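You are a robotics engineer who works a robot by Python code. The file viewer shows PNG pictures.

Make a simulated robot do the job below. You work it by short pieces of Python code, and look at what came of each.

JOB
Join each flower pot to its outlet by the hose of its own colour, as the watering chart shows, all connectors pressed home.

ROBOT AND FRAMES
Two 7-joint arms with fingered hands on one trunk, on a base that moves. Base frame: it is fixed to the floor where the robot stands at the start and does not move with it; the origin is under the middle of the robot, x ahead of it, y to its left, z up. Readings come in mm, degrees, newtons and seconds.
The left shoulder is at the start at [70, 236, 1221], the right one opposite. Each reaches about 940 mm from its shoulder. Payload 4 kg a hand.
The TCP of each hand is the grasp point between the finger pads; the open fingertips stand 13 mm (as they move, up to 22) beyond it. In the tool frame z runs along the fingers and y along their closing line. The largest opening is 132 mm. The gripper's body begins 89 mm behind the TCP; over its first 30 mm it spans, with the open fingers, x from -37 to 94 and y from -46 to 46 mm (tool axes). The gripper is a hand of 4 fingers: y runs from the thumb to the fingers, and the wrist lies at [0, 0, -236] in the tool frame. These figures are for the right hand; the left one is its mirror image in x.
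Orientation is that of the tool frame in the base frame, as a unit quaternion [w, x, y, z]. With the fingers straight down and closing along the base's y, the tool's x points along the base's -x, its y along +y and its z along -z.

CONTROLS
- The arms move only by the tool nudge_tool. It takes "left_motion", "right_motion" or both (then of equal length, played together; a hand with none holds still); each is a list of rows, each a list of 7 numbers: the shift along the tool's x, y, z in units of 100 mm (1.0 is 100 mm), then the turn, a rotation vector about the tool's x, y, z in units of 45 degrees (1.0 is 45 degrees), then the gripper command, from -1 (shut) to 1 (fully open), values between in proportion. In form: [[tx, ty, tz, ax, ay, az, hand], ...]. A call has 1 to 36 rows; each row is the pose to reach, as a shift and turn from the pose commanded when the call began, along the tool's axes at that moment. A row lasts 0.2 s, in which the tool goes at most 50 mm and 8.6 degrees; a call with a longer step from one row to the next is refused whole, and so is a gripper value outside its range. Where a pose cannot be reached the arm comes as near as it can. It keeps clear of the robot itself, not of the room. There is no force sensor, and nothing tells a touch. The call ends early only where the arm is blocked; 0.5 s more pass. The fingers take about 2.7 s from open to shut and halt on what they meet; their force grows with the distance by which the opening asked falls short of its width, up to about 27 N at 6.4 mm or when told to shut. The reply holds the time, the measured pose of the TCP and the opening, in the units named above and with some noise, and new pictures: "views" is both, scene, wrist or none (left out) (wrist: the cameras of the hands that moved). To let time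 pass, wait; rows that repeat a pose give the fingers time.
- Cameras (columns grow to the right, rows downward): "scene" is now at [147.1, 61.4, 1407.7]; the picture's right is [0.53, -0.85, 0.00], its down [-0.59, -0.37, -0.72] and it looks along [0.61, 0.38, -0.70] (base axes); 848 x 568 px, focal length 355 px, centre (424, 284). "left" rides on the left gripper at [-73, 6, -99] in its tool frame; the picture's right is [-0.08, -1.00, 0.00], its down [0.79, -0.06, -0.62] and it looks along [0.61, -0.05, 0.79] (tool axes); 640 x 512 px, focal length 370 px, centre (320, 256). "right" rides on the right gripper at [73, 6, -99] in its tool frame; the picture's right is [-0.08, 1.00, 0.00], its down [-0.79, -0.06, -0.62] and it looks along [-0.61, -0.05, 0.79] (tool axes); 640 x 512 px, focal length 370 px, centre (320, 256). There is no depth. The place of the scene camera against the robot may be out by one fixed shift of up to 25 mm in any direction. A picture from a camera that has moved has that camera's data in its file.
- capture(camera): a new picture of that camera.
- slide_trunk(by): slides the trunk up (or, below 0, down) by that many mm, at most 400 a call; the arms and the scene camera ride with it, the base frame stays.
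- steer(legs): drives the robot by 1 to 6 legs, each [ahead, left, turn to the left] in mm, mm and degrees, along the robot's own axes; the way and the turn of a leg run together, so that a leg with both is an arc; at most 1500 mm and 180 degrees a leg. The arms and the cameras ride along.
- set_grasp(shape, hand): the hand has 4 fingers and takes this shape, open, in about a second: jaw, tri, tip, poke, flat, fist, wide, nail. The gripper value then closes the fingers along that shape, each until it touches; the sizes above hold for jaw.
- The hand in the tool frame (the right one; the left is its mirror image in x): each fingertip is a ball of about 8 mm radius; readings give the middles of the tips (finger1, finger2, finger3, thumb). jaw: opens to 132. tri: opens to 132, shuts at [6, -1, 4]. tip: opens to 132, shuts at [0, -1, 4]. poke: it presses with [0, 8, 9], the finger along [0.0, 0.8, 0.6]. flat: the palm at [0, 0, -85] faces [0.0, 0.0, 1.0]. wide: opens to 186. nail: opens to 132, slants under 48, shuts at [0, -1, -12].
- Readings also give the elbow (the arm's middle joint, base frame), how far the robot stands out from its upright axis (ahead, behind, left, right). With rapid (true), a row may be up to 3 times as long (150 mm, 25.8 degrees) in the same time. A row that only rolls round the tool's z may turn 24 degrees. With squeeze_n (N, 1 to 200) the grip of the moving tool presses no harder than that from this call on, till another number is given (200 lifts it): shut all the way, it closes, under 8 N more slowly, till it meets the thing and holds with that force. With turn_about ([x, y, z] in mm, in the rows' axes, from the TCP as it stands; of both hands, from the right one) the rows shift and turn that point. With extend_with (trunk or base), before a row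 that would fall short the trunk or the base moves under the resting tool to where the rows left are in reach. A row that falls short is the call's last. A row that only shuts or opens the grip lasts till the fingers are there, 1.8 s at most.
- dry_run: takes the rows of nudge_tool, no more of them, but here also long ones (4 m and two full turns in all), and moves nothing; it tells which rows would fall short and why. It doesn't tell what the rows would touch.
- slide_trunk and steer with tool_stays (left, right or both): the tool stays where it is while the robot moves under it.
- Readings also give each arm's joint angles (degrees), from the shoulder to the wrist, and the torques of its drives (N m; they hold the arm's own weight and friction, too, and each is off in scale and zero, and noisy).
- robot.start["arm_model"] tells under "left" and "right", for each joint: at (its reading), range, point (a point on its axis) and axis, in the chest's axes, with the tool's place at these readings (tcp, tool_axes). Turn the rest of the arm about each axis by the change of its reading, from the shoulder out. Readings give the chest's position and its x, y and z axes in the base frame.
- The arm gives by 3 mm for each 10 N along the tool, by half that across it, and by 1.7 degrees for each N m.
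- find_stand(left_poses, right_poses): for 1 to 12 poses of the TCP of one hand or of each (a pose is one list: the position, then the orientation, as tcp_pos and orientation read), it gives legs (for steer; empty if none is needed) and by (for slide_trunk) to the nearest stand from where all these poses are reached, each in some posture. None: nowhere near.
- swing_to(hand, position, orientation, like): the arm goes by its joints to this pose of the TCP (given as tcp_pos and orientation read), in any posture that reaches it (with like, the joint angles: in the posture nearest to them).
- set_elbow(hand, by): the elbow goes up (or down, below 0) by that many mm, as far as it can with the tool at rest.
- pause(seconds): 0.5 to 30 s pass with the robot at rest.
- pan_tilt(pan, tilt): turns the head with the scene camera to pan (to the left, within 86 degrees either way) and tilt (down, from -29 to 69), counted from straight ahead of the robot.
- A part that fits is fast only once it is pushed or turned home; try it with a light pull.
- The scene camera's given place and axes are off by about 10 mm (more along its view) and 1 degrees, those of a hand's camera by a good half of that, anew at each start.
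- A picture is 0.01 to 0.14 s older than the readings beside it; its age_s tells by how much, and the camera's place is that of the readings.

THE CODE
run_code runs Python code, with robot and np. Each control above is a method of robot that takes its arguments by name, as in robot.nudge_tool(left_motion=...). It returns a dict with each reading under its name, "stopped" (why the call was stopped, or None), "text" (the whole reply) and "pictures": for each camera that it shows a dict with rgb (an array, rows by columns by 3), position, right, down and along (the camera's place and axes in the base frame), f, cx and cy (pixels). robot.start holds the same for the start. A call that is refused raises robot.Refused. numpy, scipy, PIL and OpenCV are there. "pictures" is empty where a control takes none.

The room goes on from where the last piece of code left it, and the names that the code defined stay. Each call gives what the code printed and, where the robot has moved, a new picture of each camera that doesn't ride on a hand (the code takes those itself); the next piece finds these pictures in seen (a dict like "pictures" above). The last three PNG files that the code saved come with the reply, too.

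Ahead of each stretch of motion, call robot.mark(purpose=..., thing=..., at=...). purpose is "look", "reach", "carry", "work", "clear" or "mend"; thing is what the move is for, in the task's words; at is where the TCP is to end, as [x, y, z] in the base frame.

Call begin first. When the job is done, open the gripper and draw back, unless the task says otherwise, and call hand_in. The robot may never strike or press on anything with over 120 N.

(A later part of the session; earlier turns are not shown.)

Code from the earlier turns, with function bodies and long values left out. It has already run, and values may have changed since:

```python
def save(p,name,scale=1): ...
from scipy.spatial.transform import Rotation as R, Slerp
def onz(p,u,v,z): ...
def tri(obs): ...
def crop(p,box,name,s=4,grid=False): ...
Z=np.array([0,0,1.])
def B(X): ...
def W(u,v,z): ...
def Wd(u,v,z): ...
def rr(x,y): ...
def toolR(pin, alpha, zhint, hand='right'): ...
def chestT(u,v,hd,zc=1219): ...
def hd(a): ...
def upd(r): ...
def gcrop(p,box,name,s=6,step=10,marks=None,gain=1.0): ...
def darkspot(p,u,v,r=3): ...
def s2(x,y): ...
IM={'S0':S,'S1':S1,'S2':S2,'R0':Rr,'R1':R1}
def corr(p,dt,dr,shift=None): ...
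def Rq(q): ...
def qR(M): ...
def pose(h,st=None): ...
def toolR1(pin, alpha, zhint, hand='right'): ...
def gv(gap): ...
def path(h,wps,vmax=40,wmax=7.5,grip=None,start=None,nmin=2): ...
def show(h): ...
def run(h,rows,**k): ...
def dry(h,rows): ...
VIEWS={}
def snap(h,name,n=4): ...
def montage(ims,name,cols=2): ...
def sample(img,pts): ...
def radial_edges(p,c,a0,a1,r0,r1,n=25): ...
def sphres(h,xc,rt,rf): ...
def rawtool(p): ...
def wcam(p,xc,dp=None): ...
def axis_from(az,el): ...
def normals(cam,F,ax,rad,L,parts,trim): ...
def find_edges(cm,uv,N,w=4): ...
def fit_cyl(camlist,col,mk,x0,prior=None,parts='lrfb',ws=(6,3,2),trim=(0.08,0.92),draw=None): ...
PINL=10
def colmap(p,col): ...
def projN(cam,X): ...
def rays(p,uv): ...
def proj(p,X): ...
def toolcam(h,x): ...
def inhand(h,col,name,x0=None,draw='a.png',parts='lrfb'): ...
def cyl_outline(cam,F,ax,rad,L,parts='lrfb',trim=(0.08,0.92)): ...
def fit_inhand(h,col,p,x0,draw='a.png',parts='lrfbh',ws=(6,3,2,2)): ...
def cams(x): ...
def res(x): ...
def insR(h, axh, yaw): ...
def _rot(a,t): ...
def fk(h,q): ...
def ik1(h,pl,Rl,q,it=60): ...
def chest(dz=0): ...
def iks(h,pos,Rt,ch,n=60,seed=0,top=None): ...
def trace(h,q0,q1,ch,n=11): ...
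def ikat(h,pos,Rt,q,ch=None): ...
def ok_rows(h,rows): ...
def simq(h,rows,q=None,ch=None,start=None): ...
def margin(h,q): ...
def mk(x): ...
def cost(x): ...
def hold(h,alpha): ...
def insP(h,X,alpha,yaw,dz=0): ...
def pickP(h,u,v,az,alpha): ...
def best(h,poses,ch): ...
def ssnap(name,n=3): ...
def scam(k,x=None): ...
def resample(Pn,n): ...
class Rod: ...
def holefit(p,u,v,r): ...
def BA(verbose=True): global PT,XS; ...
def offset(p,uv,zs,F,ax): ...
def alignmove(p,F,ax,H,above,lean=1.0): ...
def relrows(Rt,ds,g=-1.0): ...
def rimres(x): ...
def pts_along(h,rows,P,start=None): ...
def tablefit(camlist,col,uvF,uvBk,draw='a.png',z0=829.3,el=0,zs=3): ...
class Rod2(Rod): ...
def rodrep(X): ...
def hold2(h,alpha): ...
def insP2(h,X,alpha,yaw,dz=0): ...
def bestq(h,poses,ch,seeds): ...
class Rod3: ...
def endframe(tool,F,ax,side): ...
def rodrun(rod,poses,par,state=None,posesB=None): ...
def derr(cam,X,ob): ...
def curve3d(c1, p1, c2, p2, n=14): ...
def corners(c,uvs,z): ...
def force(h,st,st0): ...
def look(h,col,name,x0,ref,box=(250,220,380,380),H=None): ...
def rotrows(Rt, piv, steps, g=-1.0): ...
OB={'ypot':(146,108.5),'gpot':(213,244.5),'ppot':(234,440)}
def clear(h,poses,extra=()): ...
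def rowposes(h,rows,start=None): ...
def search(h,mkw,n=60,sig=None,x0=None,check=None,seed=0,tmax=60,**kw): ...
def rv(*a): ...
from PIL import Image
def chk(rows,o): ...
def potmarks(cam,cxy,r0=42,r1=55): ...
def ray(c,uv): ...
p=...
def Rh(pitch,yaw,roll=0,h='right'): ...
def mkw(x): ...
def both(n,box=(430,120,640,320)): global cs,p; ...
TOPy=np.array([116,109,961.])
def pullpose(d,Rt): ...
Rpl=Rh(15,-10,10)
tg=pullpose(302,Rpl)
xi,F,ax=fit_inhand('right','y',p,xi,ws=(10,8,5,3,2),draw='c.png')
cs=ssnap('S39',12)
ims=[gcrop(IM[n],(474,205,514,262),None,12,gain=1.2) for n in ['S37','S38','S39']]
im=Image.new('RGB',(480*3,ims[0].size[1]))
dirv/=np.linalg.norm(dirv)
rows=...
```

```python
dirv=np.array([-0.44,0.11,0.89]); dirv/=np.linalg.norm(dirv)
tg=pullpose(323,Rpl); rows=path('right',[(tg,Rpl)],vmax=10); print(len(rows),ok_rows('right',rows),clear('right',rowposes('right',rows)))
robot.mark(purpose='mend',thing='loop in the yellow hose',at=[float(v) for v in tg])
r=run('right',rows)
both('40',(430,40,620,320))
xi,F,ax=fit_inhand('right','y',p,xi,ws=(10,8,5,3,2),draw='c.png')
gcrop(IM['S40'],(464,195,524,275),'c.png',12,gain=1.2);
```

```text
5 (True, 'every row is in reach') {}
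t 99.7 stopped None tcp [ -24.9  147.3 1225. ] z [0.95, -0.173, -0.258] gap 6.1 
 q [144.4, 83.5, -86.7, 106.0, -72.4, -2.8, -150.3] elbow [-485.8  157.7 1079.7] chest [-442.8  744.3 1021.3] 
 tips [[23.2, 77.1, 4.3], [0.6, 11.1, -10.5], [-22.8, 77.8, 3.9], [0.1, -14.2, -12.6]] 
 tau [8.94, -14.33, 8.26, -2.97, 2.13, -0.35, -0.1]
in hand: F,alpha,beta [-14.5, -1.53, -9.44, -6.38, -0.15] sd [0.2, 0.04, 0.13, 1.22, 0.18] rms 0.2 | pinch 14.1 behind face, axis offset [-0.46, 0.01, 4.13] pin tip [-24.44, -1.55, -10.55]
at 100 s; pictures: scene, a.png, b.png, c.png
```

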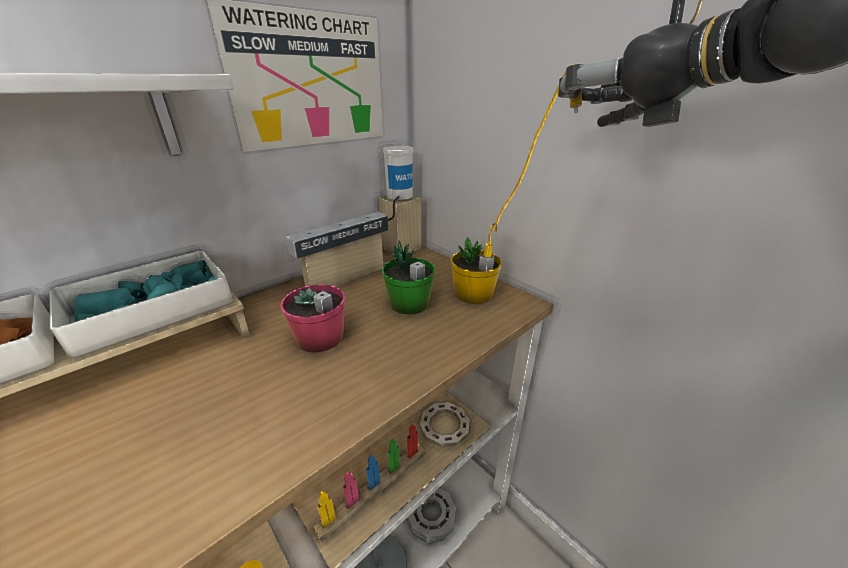

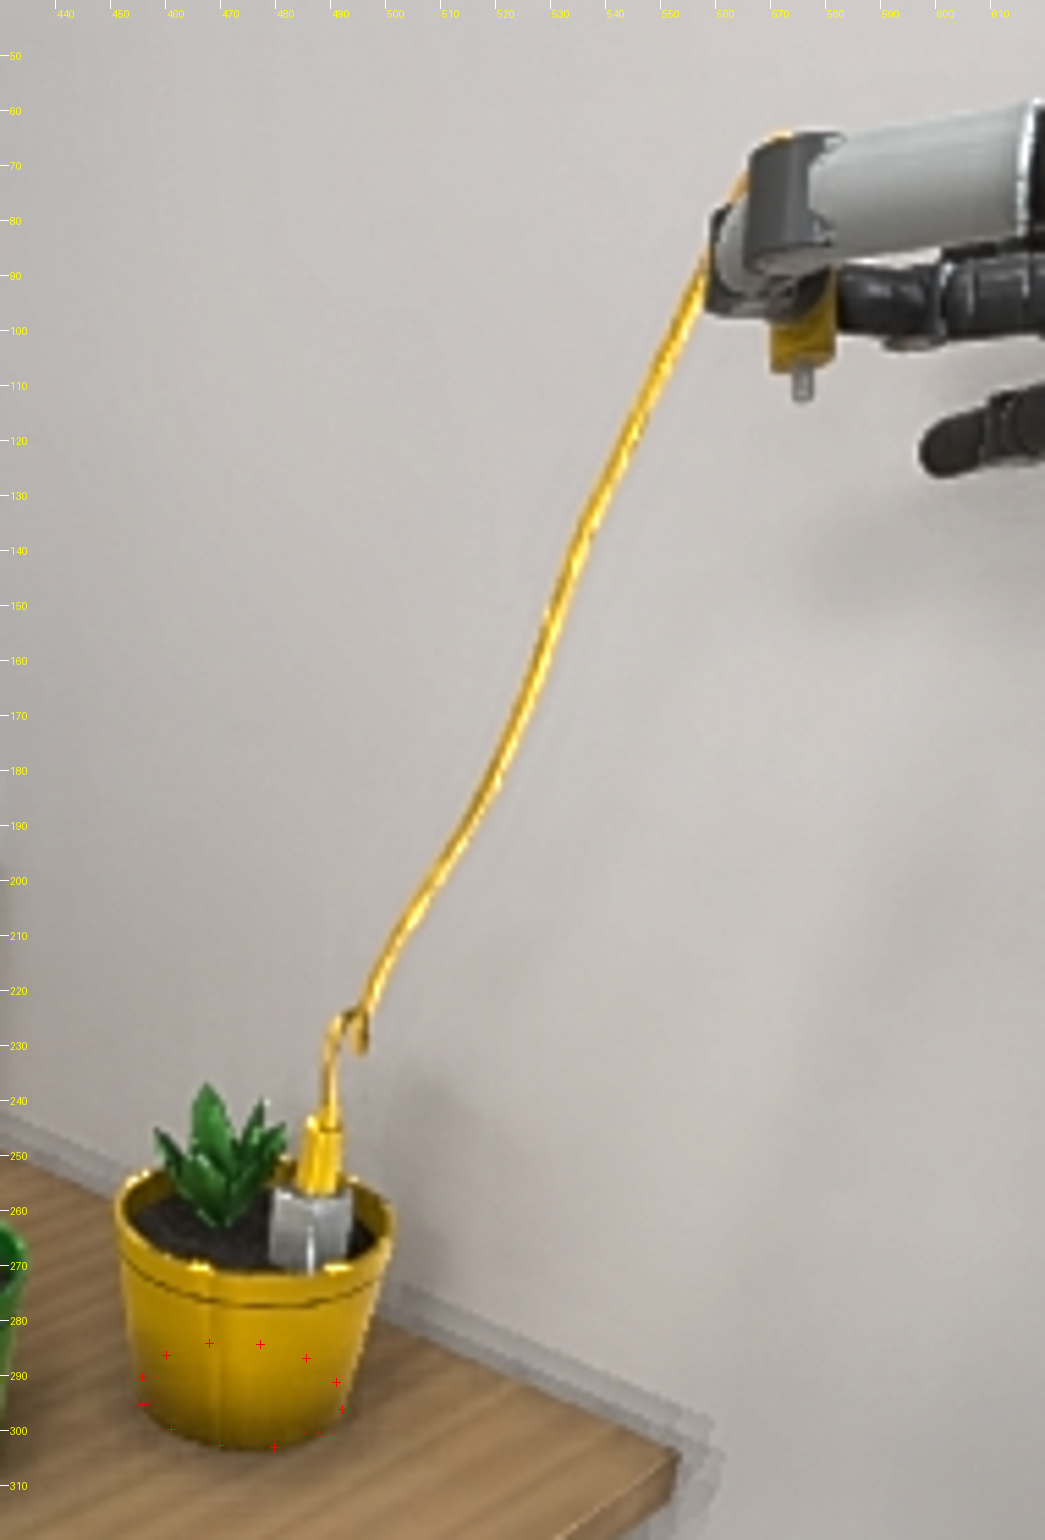

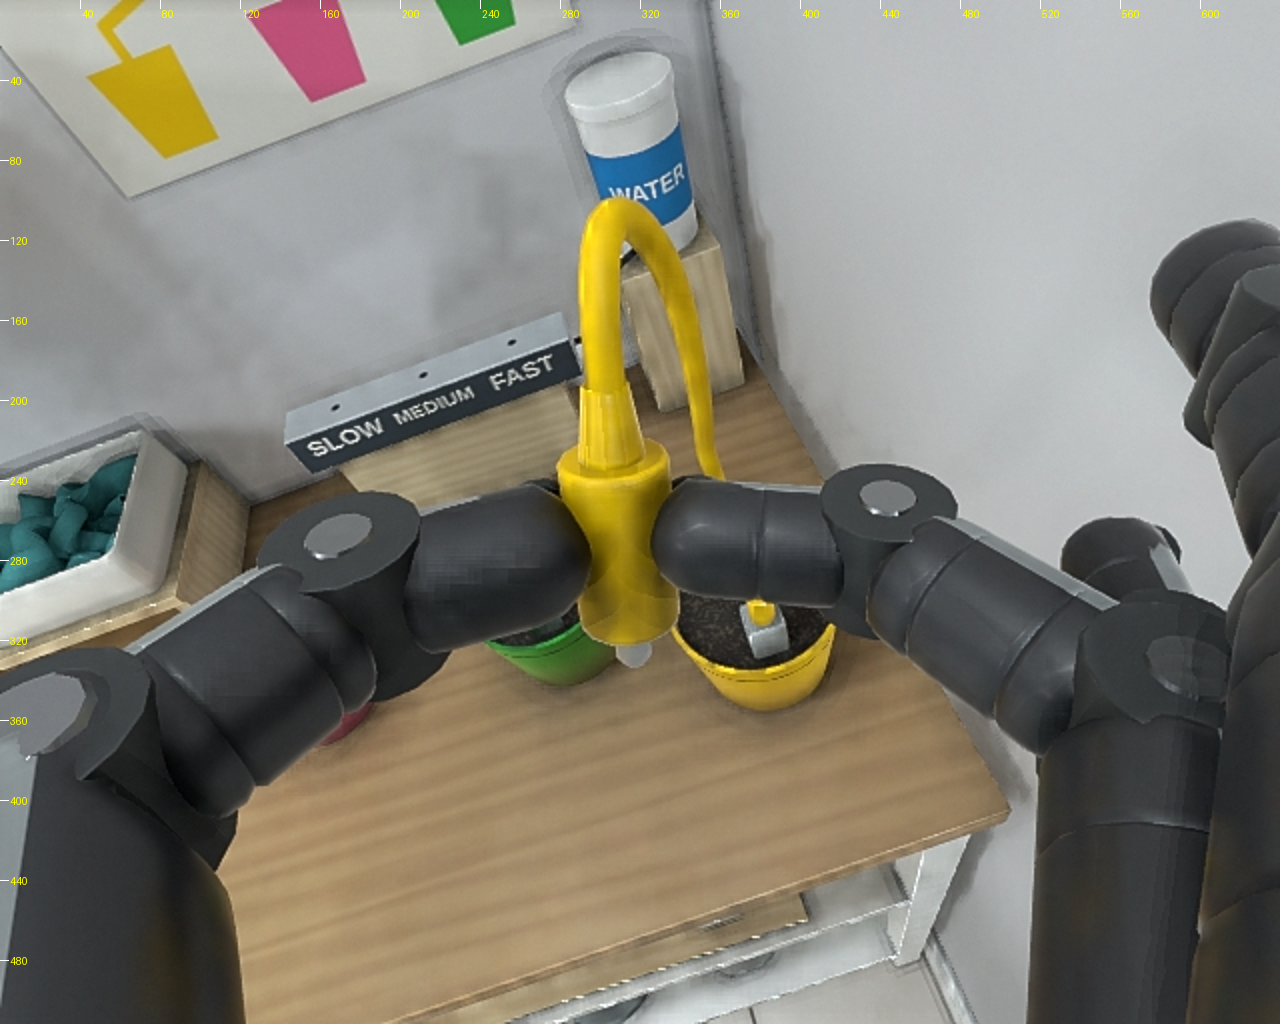

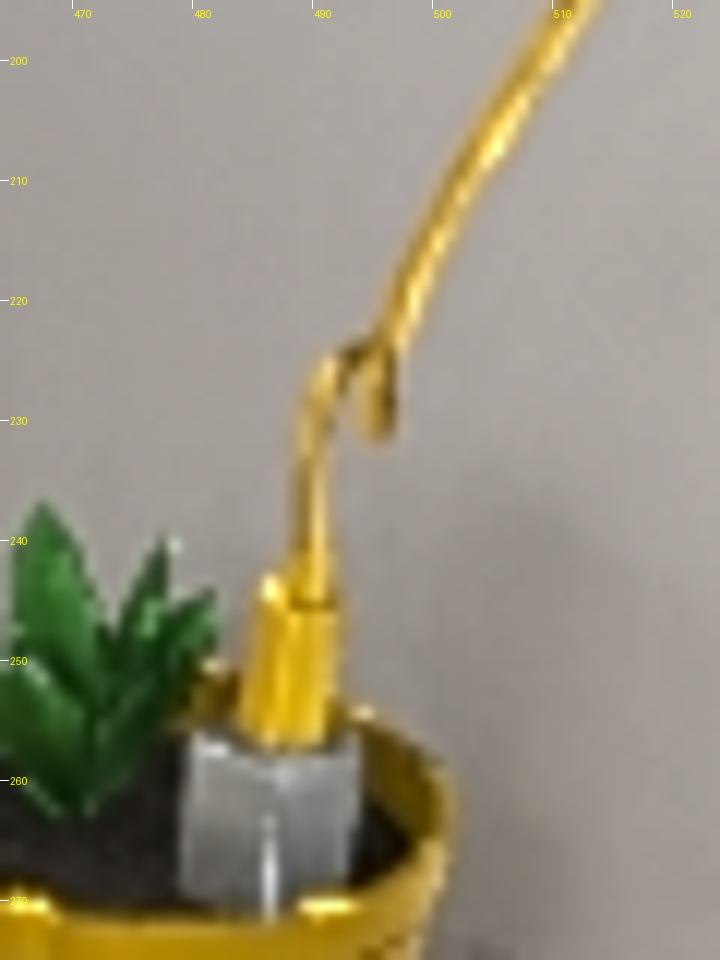

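```python
dirv=np.array([-0.25,0.11,0.96]); dirv/=np.linalg.norm(dirv)
Rp2=Rh(2,-16,6); tg=pullpose(338,Rp2); rows=path('right',[(tg,Rp2)],vmax=18); o=simq('right',rows); print(len(rows),ok_rows('right',rows),clear('right',rowposes('right',rows)),B(tg),o[-1][0].round())
if ok_rows('right',rows)[0]:
    robot.mark(purpose='mend',thing='loop in the yellow hose',at=[float(v) for v in tg])
    r=run('right',rows)
    both('41',(430,10,620,320))
    xi,F,ax=fit_inhand('right','y',p,xi,ws=(10,8,5,3,2),draw='c.png')
    gcrop(IM['S41'],(464,195,524,275),'c.png',12,gain=1.2);
```

```text
7 (True, 'every row is in reach') {} [  36.1  145.7 1264.6] [ 140.   80.  -92.  107.  -54.  -18. -152.]
t 101.4 stopped None tcp [  36.8  145.  1266.1] z [0.961, -0.274, -0.038] gap 6.1 
 q [142.9, 79.8, -95.0, 106.8, -53.4, -17.4, -151.9] elbow [-468.1  160.2 1094. ] chest [-442.4  744.  1021.4] 
 tips [[23.2, 77.1, 4.3], [0.6, 11.1, -10.5], [-22.8, 77.8, 3.9], [-0.1, -14.4, -11.4]] 
 tau [10.8, -12.42, 9.98, -2.93, 2.66, -0.59, -0.14]
in hand: F,alpha,beta [-14.16, -1.64, -10.3, -6.79, -0.84] sd [0.19, 0.04, 0.12, 1.13, 0.17] rms 0.18 | pinch 13.9 behind face, axis offset [-0.4, 0.07, 3.33] pin tip [-24.09, -1.78, -11.49]
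at 101 s; pictures: scene, a.png, b.png, c.png
```

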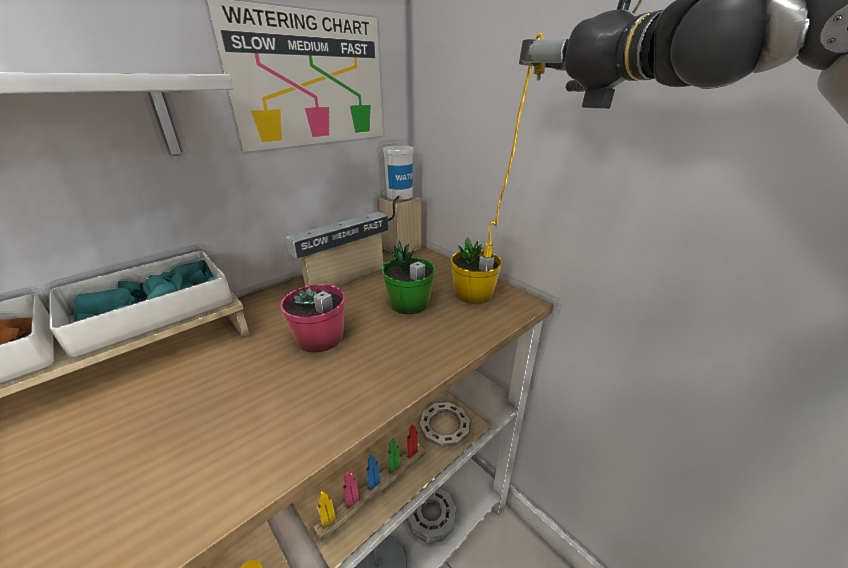

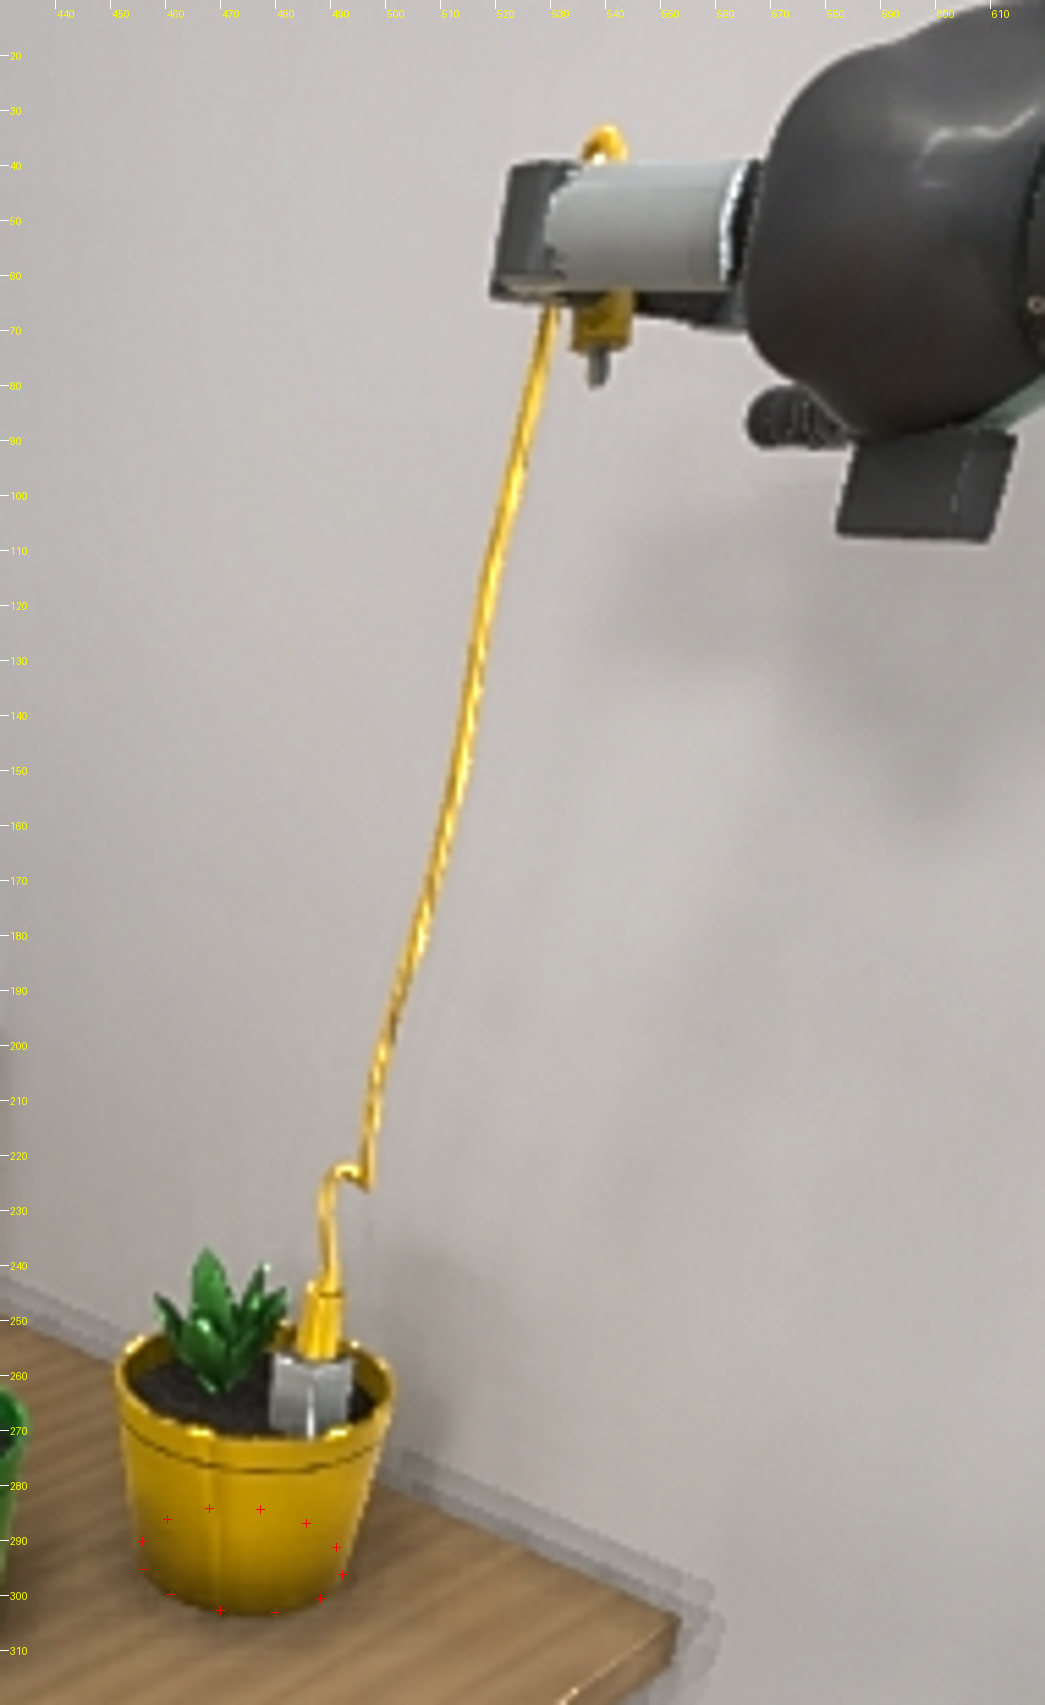

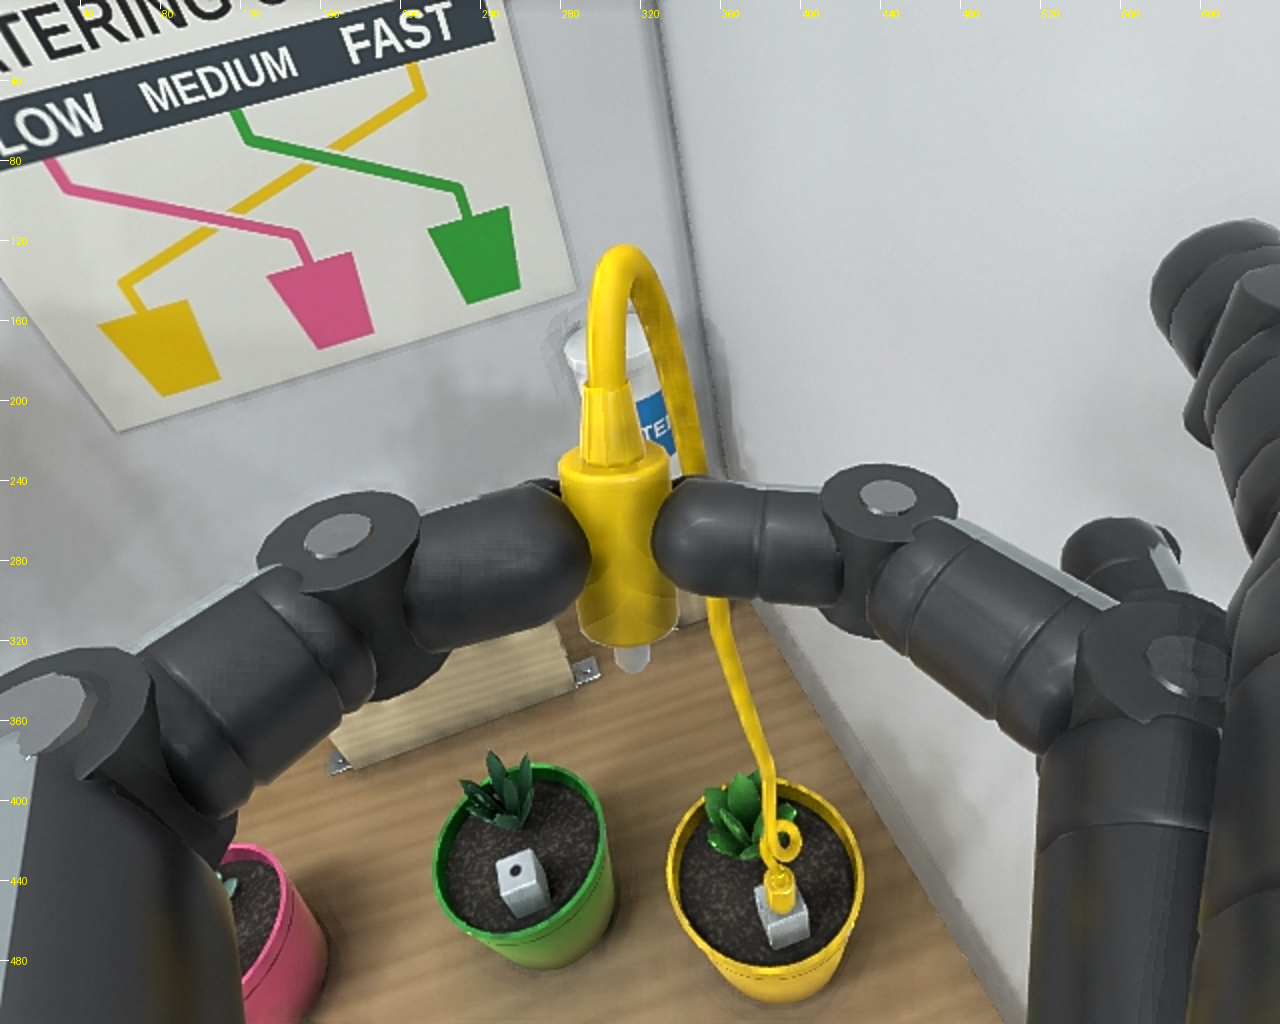

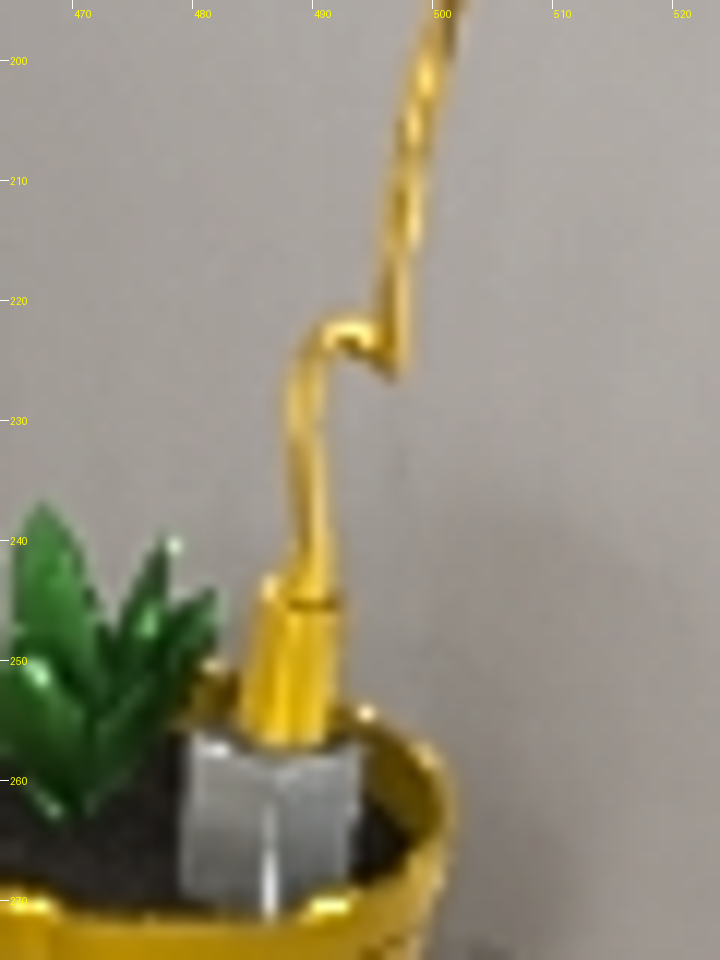

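```python
dirv=np.array([-0.17,0.10,0.98]); dirv/=np.linalg.norm(dirv)
Rp3=Rh(2,-22,6); tg=pullpose(357,Rp3); rows=path('right',[(tg,Rp3)],vmax=10); o=simq('right',rows); print(len(rows),ok_rows('right',rows),clear('right',rowposes('right',rows)),B(tg),o[-1][0].round())
if ok_rows('right',rows)[0]:
    robot.mark(purpose='mend',thing='loop in the yellow hose',at=[float(v) for v in tg])
    r=run('right',rows)
    both('42',(430,0,620,320))
    xi,F,ax=fit_inhand('right','y',p,xi,ws=(10,8,5,3,2),draw='c.png')
    gcrop(IM['S42'],(444,195,524,315),'c.png',8,gain=1.2,marks=potmarks(cs,OB['ypot']));
```

```text
6 (True, 'every row is in reach') {} [  60.6  143.8 1289.2] [ 143.   72.  -96.  103.  -56.  -25. -148.]
t 103.1 stopped None tcp [  59.2  144.8 1290.6] z [0.926, -0.375, -0.035] gap 6.3 
 q [142.5, 72.3, -94.9, 102.6, -56.5, -24.6, -147.8] elbow [-432.8  171.5 1130.5] chest [-442.4  744.1 1021.4] 
 tips [[23.2, 77.1, 4.3], [0.6, 11.1, -10.5], [-22.8, 77.8, 3.9], [-0.1, -14.4, -11.4]] 
 tau [12.96, -12.6, 10.34, -3.56, 2.64, -0.68, -0.13]
in hand: F,alpha,beta [-14.56, -1.72, -10.81, -10.44, -0.62] sd [0.18, 0.04, 0.13, 1.45, 0.21] rms 0.28 | pinch 14.1 behind face, axis offset [-0.69, -0.07, 3.74] pin tip [-24.39, -1.83, -12.62]
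at 103 s; pictures: scene, a.png, b.png, c.png
```

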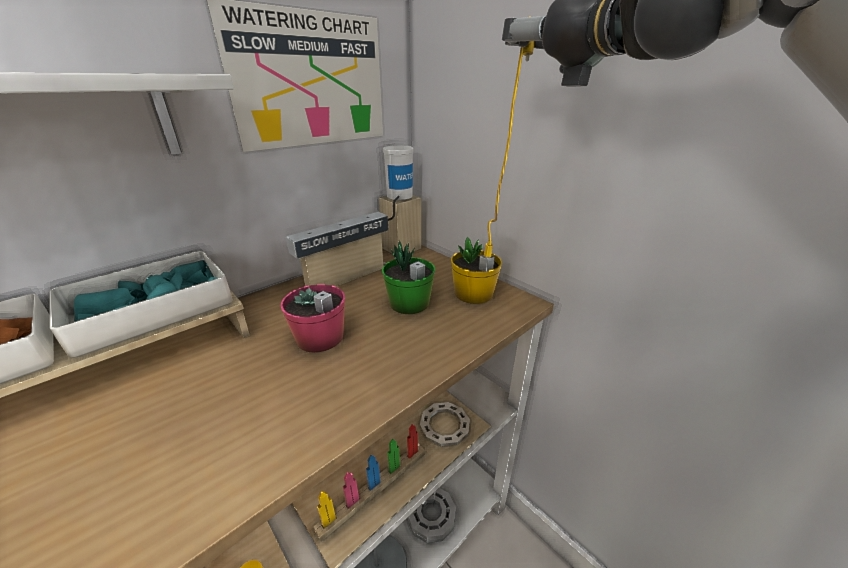

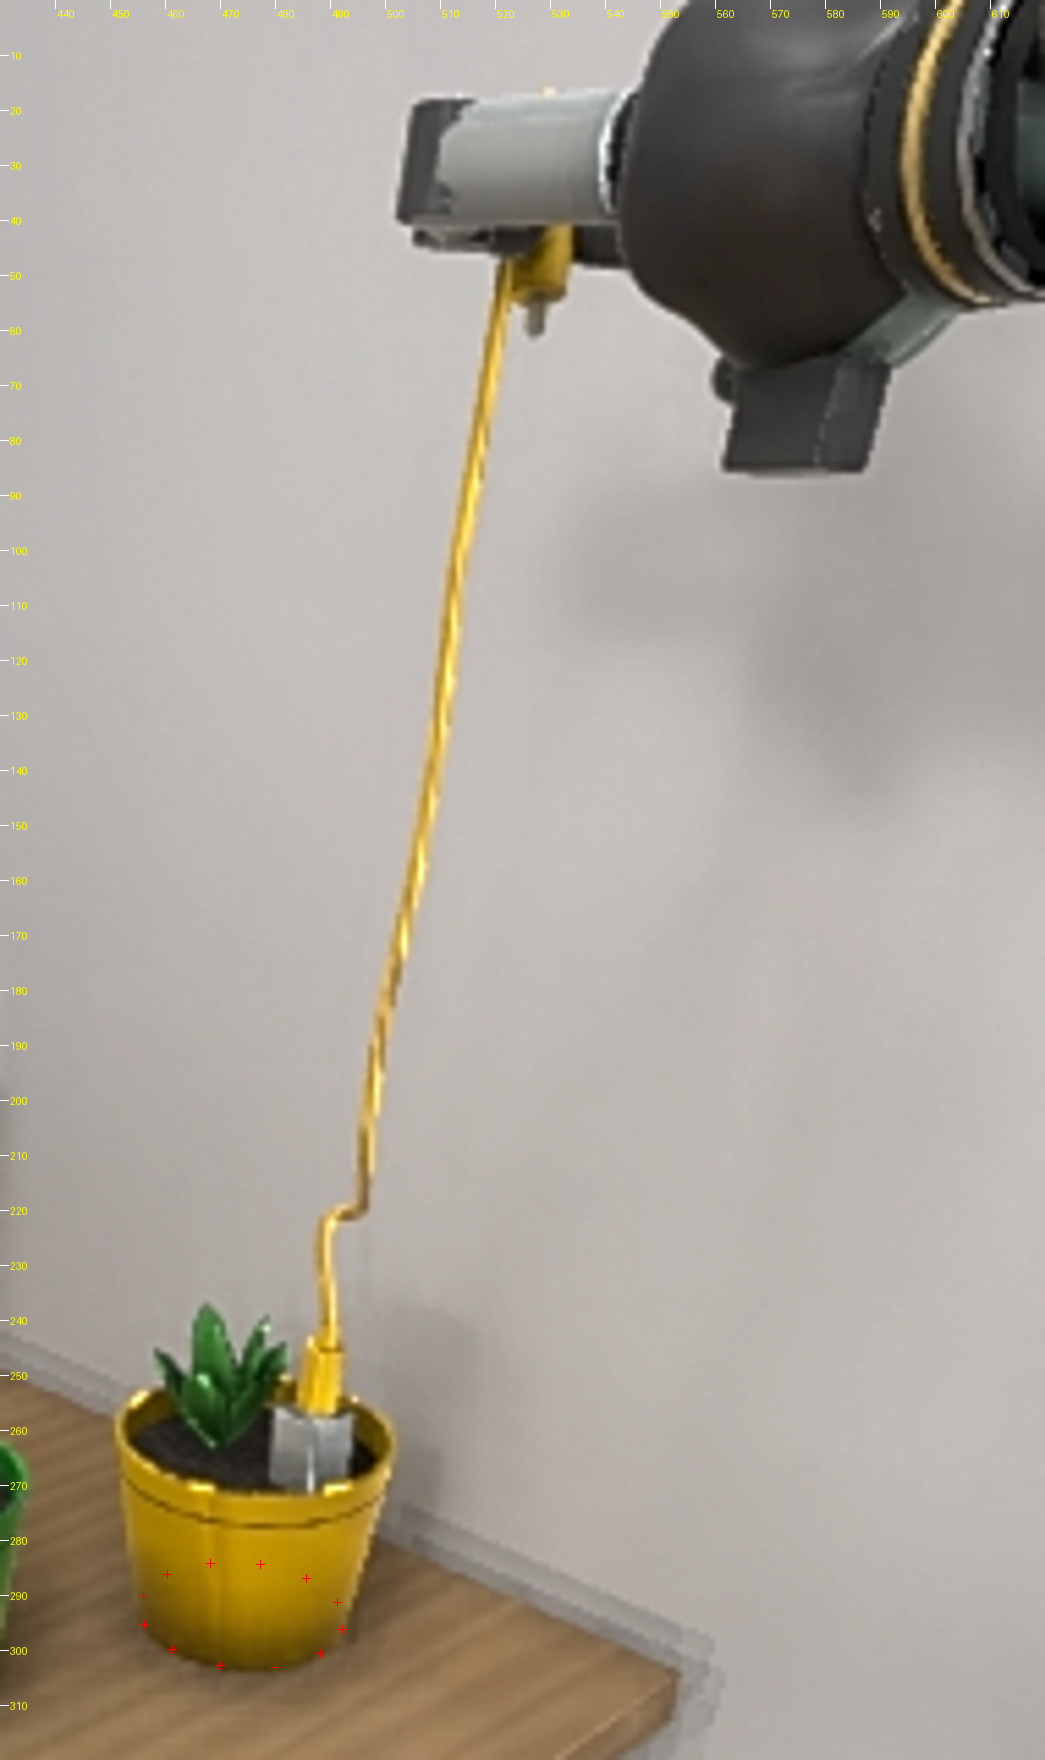

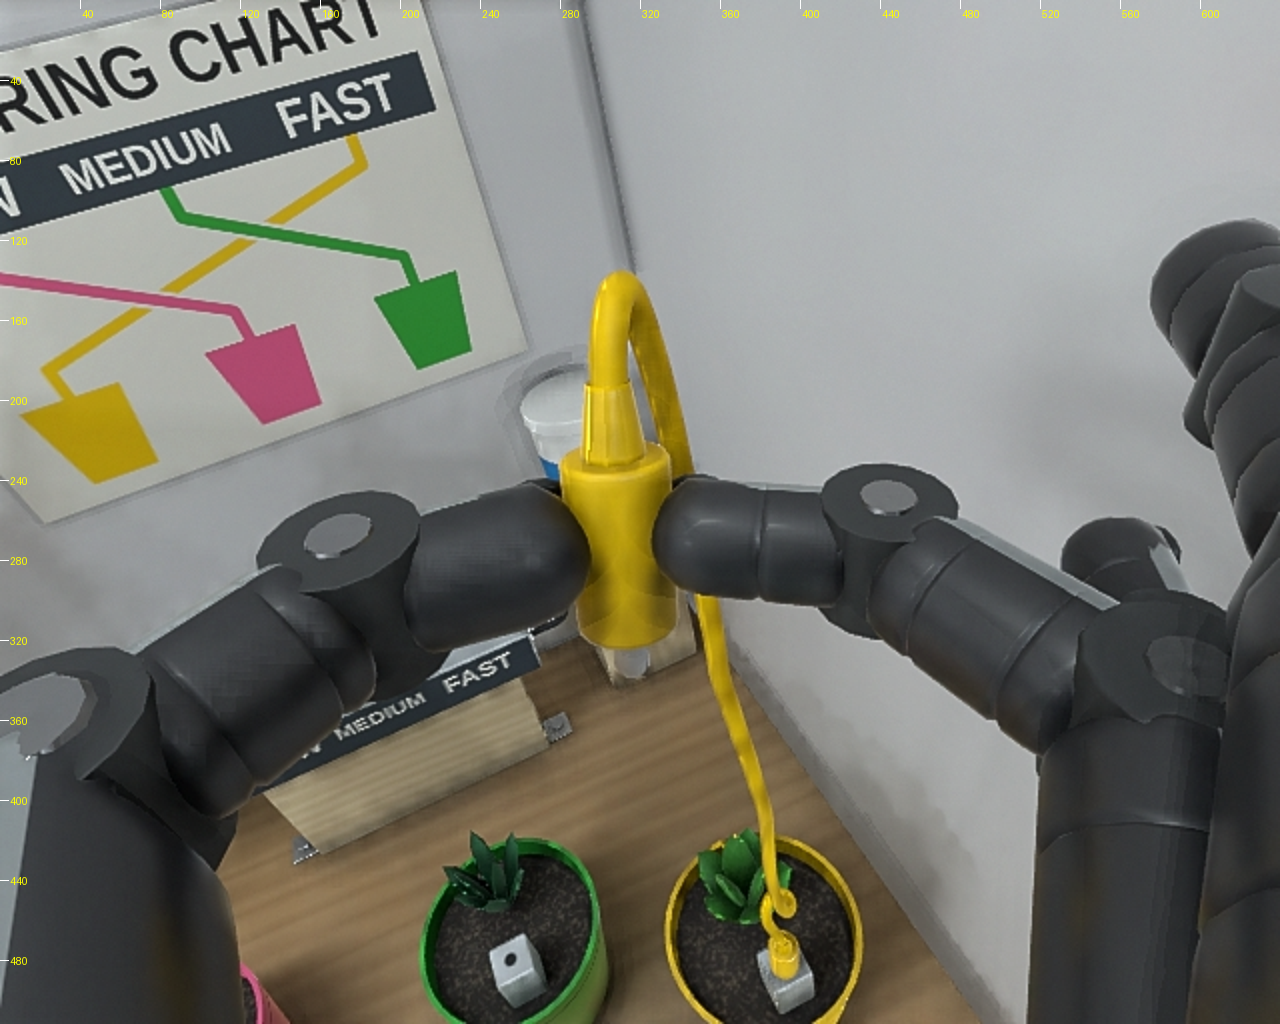

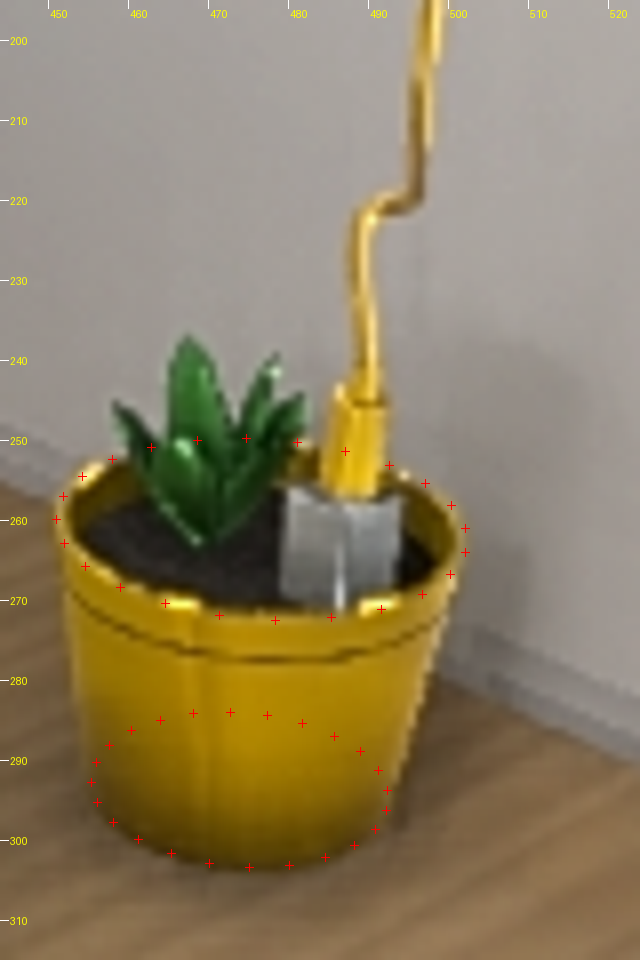

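```python
def arcpose(e,d,Rt,az=21):
    dv=np.array([np.cos(np.radians(e))*np.cos(np.radians(az)),np.cos(np.radians(e))*np.sin(np.radians(az)),np.sin(np.radians(e))])
    return W(*(TOPy+dv*d))-Rt@(F-ax*36),Rt
RF=Rh(9,-42); Hf=W(397.3,215.7,961.2); tF=Hf+Z*36-RF@(F+ax*PINL)
def mkw(x): return [arcpose(80,345,Rh(25+x[0],-40+x[1],x[2]),az=30),arcpose(58,343,Rh(25+x[3],-48+x[4],15+x[5])),arcpose(34,340,Rh(15+x[6],-48+x[7],20+x[8])),(tF,RF)]
def hdir(rows): return [(lambda d:d/np.linalg.norm(d))(Rt.T@(W(*TOPy)+Z*25-(t+Rt@[35,4,8]))) for t,Rt in rowposes('right',rows)]
def chk(rows,o):
    c_=0
    for d in hdir(rows): c_+=min(max(0,.05-d[2]),max(0,-.3-d[0]))*25
    cl=clear('right',rowposes('right',rows)); return c_+sum(max(0,20-v[0]) for v in cl.values())*.5
x=search('right',mkw,n=160,sig=np.ones(9)*8,x0=np.zeros(9),check=chk,vmax=36)
rows=path('right',mkw(x),vmax=36); print(clear('right',rowposes('right',rows)))
for (t,Rt),o,d in zip(rowposes('right',rows),simq('right',rows),hdir(rows)): print(B(t).round(),round(np.linalg.norm(t+Rt@(F-ax*36)-W(*TOPy))),np.round(d,2).tolist(),o[0].round())
```

```text
21.7 [-6.0, -3.0, -4.0, -4.0, -7.0, 8.0, -7.0, -2.0, 4.0] 18 True  min margin 11 [  99.   13. -102.   33.  -27.  -42. -154.]
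{}
[  68.  143. 1290.] 356 [-0.97, 0.11, 0.2] [ 142.   69.  -95.  100.  -59.  -26. -146.]
[  89.  141. 1289.] 352 [-0.98, 0.09, 0.2] [ 142.   62.  -97.   94.  -63.  -27. -144.]
[ 117.  139. 1287.] 348 [-0.98, 0.08, 0.2] [ 142.   53.  -99.   85.  -69.  -28. -142.]
[ 145.  139. 1283.] 346 [-0.97, 0.09, 0.21] [ 141.   43. -103.   74.  -72.  -27. -140.]
[ 173.  139. 1278.] 345 [-0.97, 0.14, 0.2] [ 139.   34. -107.   62.  -73.  -26. -138.]
[ 201.  145. 1271.] 344 [-0.94, 0.3, 0.16] [ 136.   27. -108.   54.  -72.  -26. -132.]
[ 230.  155. 1261.] 343 [-0.87, 0.48, 0.14] [ 133.   20. -109.   43.  -71.  -26. -127.]
[ 258.  168. 1249.] 343 [-0.76, 0.64, 0.13] [ 128.   10. -109.   26.  -69.  -25. -125.]
[ 284.  179. 1235.] 343 [-0.62, 0.78, 0.13] [ 119.    6.  -73.   13.  -54.  -55. -148.]
[ 312.  189. 1217.] 344 [-0.53, 0.85, 0.05] [ 115.    6.  -71.   16.  -46.  -57. -150.]
[ 338.  198. 1196.] 345 [-0.44, 0.9, -0.04] [ 112.    6.  -74.   19.  -40.  -57. -151.]
[ 361.  207. 1171.] 345 [-0.35, 0.93, -0.13] [ 108.    5.  -77.   20.  -34.  -55. -151.]
[ 380.  213. 1143.] 343 [-0.25, 0.95, -0.21] [ 105.    6.  -82.   23.  -29.  -54. -149.]
[ 392.  213. 1114.] 337 [-0.23, 0.93, -0.29] [ 103.    8.  -87.   27.  -27.  -52. -148.]
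[ 400.  212. 1084.] 331 [-0.25, 0.9, -0.35] [ 101.    9.  -91.   29.  -27.  -49. -151.]
[ 406.  209. 1052.] 325 [-0.28, 0.86, -0.42] [ 100.   11.  -95.   31.  -27.  -45. -153.]
[ 408.  205. 1029.] 320 [-0.29, 0.84, -0.47] [  99.   12. -100.   32.  -27.  -43. -154.]
[ 408.  203. 1019.] 318 [-0.29, 0.82, -0.49] [  99.   13. -102.   33.  -27.  -42. -154.]
at 103 s; pictures: scene
```

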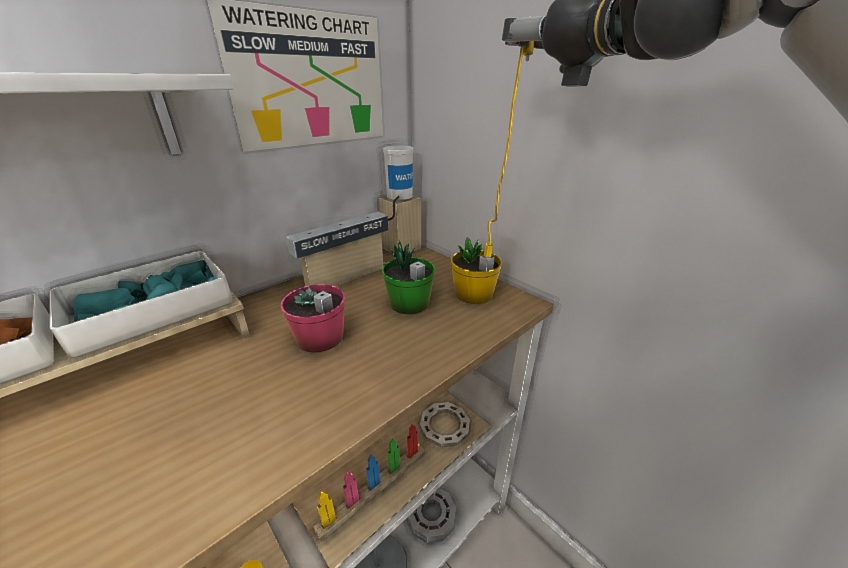

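```python
def mkw(x): return [arcpose(80,340,Rh(19+x[0],-43+x[1],-4+x[2]),az=32),arcpose(58,336,Rh(19+x[3],-52+x[4],23+x[5]),az=23),arcpose(34,336,Rh(8+x[6],-48+x[7],24+x[8])),(tF,RF)]
def chk2(rows,o): return chk(rows,o)+sum(max(0,28-a[0][3]) for a in o)*.3
x=search('right',mkw,n=160,sig=np.ones(9)*5,x0=np.zeros(9),check=chk2,vmax=34)
rows=path('right',mkw(x),vmax=34); print(clear('right',rowposes('right',rows)))
for (t,Rt),o,d in zip(rowposes('right',rows),simq('right',rows),hdir(rows)): print(B(t).round(),round(np.linalg.norm(t+Rt@(F-ax*36)-W(*TOPy))),np.round(d,2).tolist(),o[0].round())
```

```text
22.4 [-4.0, 12.0, 7.0, 1.0, 3.0, 3.0, -5.0, 1.0, 5.0] 18 True  min margin 16 [ 104.    7. -123.   29.  -35.  -30. -132.]
{}
[  70.  144. 1290.] 355 [-0.97, 0.12, 0.19] [ 142.   70.  -95.  100.  -57.  -25. -147.]
[  96.  142. 1287.] 349 [-0.98, 0.13, 0.17] [ 141.   64.  -97.   95.  -59.  -25. -146.]
[ 129.  141. 1282.] 344 [-0.98, 0.16, 0.15] [ 140.   57.  -98.   86.  -62.  -25. -145.]
[ 162.  141. 1275.] 340 [-0.97, 0.19, 0.13] [ 138.   48.  -99.   76.  -64.  -24. -144.]
[ 191.  144. 1268.] 338 [-0.94, 0.32, 0.08] [ 135.   42. -100.   70.  -65.  -27. -137.]
[ 218.  154. 1259.] 337 [-0.88, 0.48, 0.06] [ 132.   35. -100.   63.  -66.  -30. -129.]
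[ 244.  167. 1248.] 336 [-0.78, 0.63, 0.05] [ 130.   27. -101.   53.  -67.  -32. -123.]
[ 269.  180. 1235.] 336 [-0.65, 0.76, 0.07] [ 126.   18. -100.   40.  -68.  -32. -118.]
[ 295.  189. 1220.] 336 [-0.53, 0.85, 0.03] [ 123.   11. -101.   29.  -64.  -33. -117.]
[ 322.  197. 1201.] 338 [-0.44, 0.9, -0.07] [ 120.   10. -103.   30.  -58.  -35. -116.]
[ 347.  204. 1180.] 339 [-0.34, 0.93, -0.17] [ 116.    9. -105.   30.  -52.  -37. -115.]
[ 369.  210. 1156.] 340 [-0.23, 0.94, -0.25] [ 113.    8. -108.   29.  -45.  -39. -115.]
[ 386.  213. 1127.] 336 [-0.12, 0.93, -0.33] [ 110.    8. -111.   31.  -39.  -42. -113.]
[ 394.  212. 1102.] 332 [-0.17, 0.91, -0.37] [ 108.    7. -114.   30.  -38.  -38. -118.]
[ 401.  211. 1075.] 328 [-0.21, 0.89, -0.41] [ 107.    7. -117.   29.  -37.  -35. -123.]
[ 406.  209. 1048.] 324 [-0.25, 0.86, -0.45] [ 105.    6. -120.   28.  -36.  -32. -128.]
[ 408.  205. 1027.] 320 [-0.28, 0.83, -0.48] [ 104.    7. -122.   29.  -35.  -31. -131.]
[ 408.  203. 1019.] 318 [-0.29, 0.82, -0.49] [ 104.    7. -123.   29.  -35.  -30. -132.]
at 103 s; pictures: scene
```

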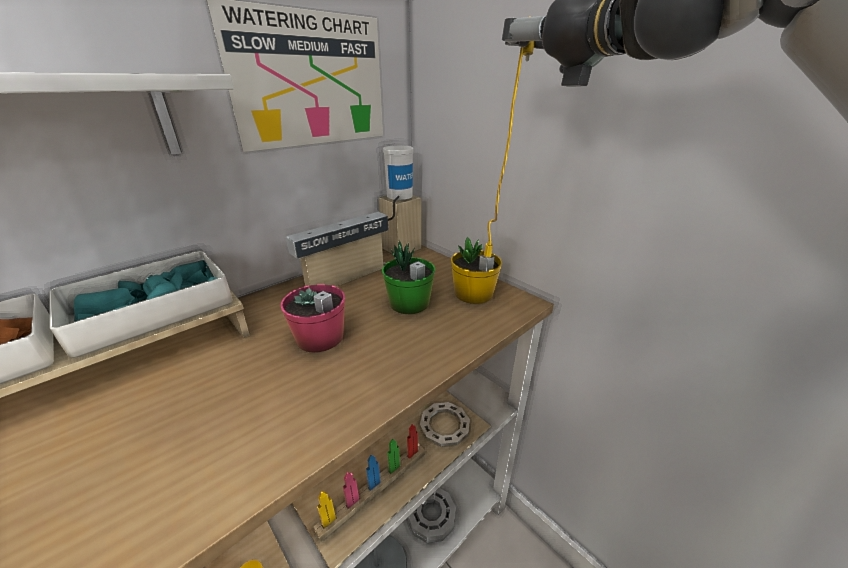

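```python
RF=Rh(6,-42); tF=Hf+Z*26-RF@(F+ax*PINL)
rows=path('right',mkw(x),vmax=34); print(len(rows),ok_rows('right',rows),clear('right',rowposes('right',rows)))
robot.mark(purpose='carry',thing='free connector of the yellow hose to the FAST outlet',at=[float(v) for v in tF])
r=run('right',rows)
both('43',(330,130,560,320))
xi,F,ax=fit_inhand('right','y',p,xi,ws=(10,8,5,3,2),draw='c.png')
```

```text
18 (True, 'every row is in reach') {}
t 107.1 stopped None tcp [ 407.7  202.4 1012.5] z [0.742, -0.662, -0.103] gap 6.3 
 q [104.1, 9.7, -124.8, 35.5, -32.0, -35.5, -129.8] elbow [-118.   380.7 1094. ] chest [-442.1  745.7 1023.5] 
 tips [[23.2, 77.1, 4.3], [0.6, 11.1, -10.5], [-22.4, 79.6, 3.3], [-0.1, -14.4, -11.4]] 
 tau [27.81, 0.33, 4.74, -5.64, 1.36, -0.67, -0.03]
in hand: F,alpha,beta [-14.3, -1.83, -9.68, -8.16, -0.98] sd [0.17, 0.04, 0.12, 1.21, 0.18] rms 0.18 | pinch 13.8 behind face, axis offset [-0.61, -0.1, 4.29] pin tip [-24.19, -2.0, -11.1]
at 107 s; pictures: scene, a.png, b.png, c.png
```

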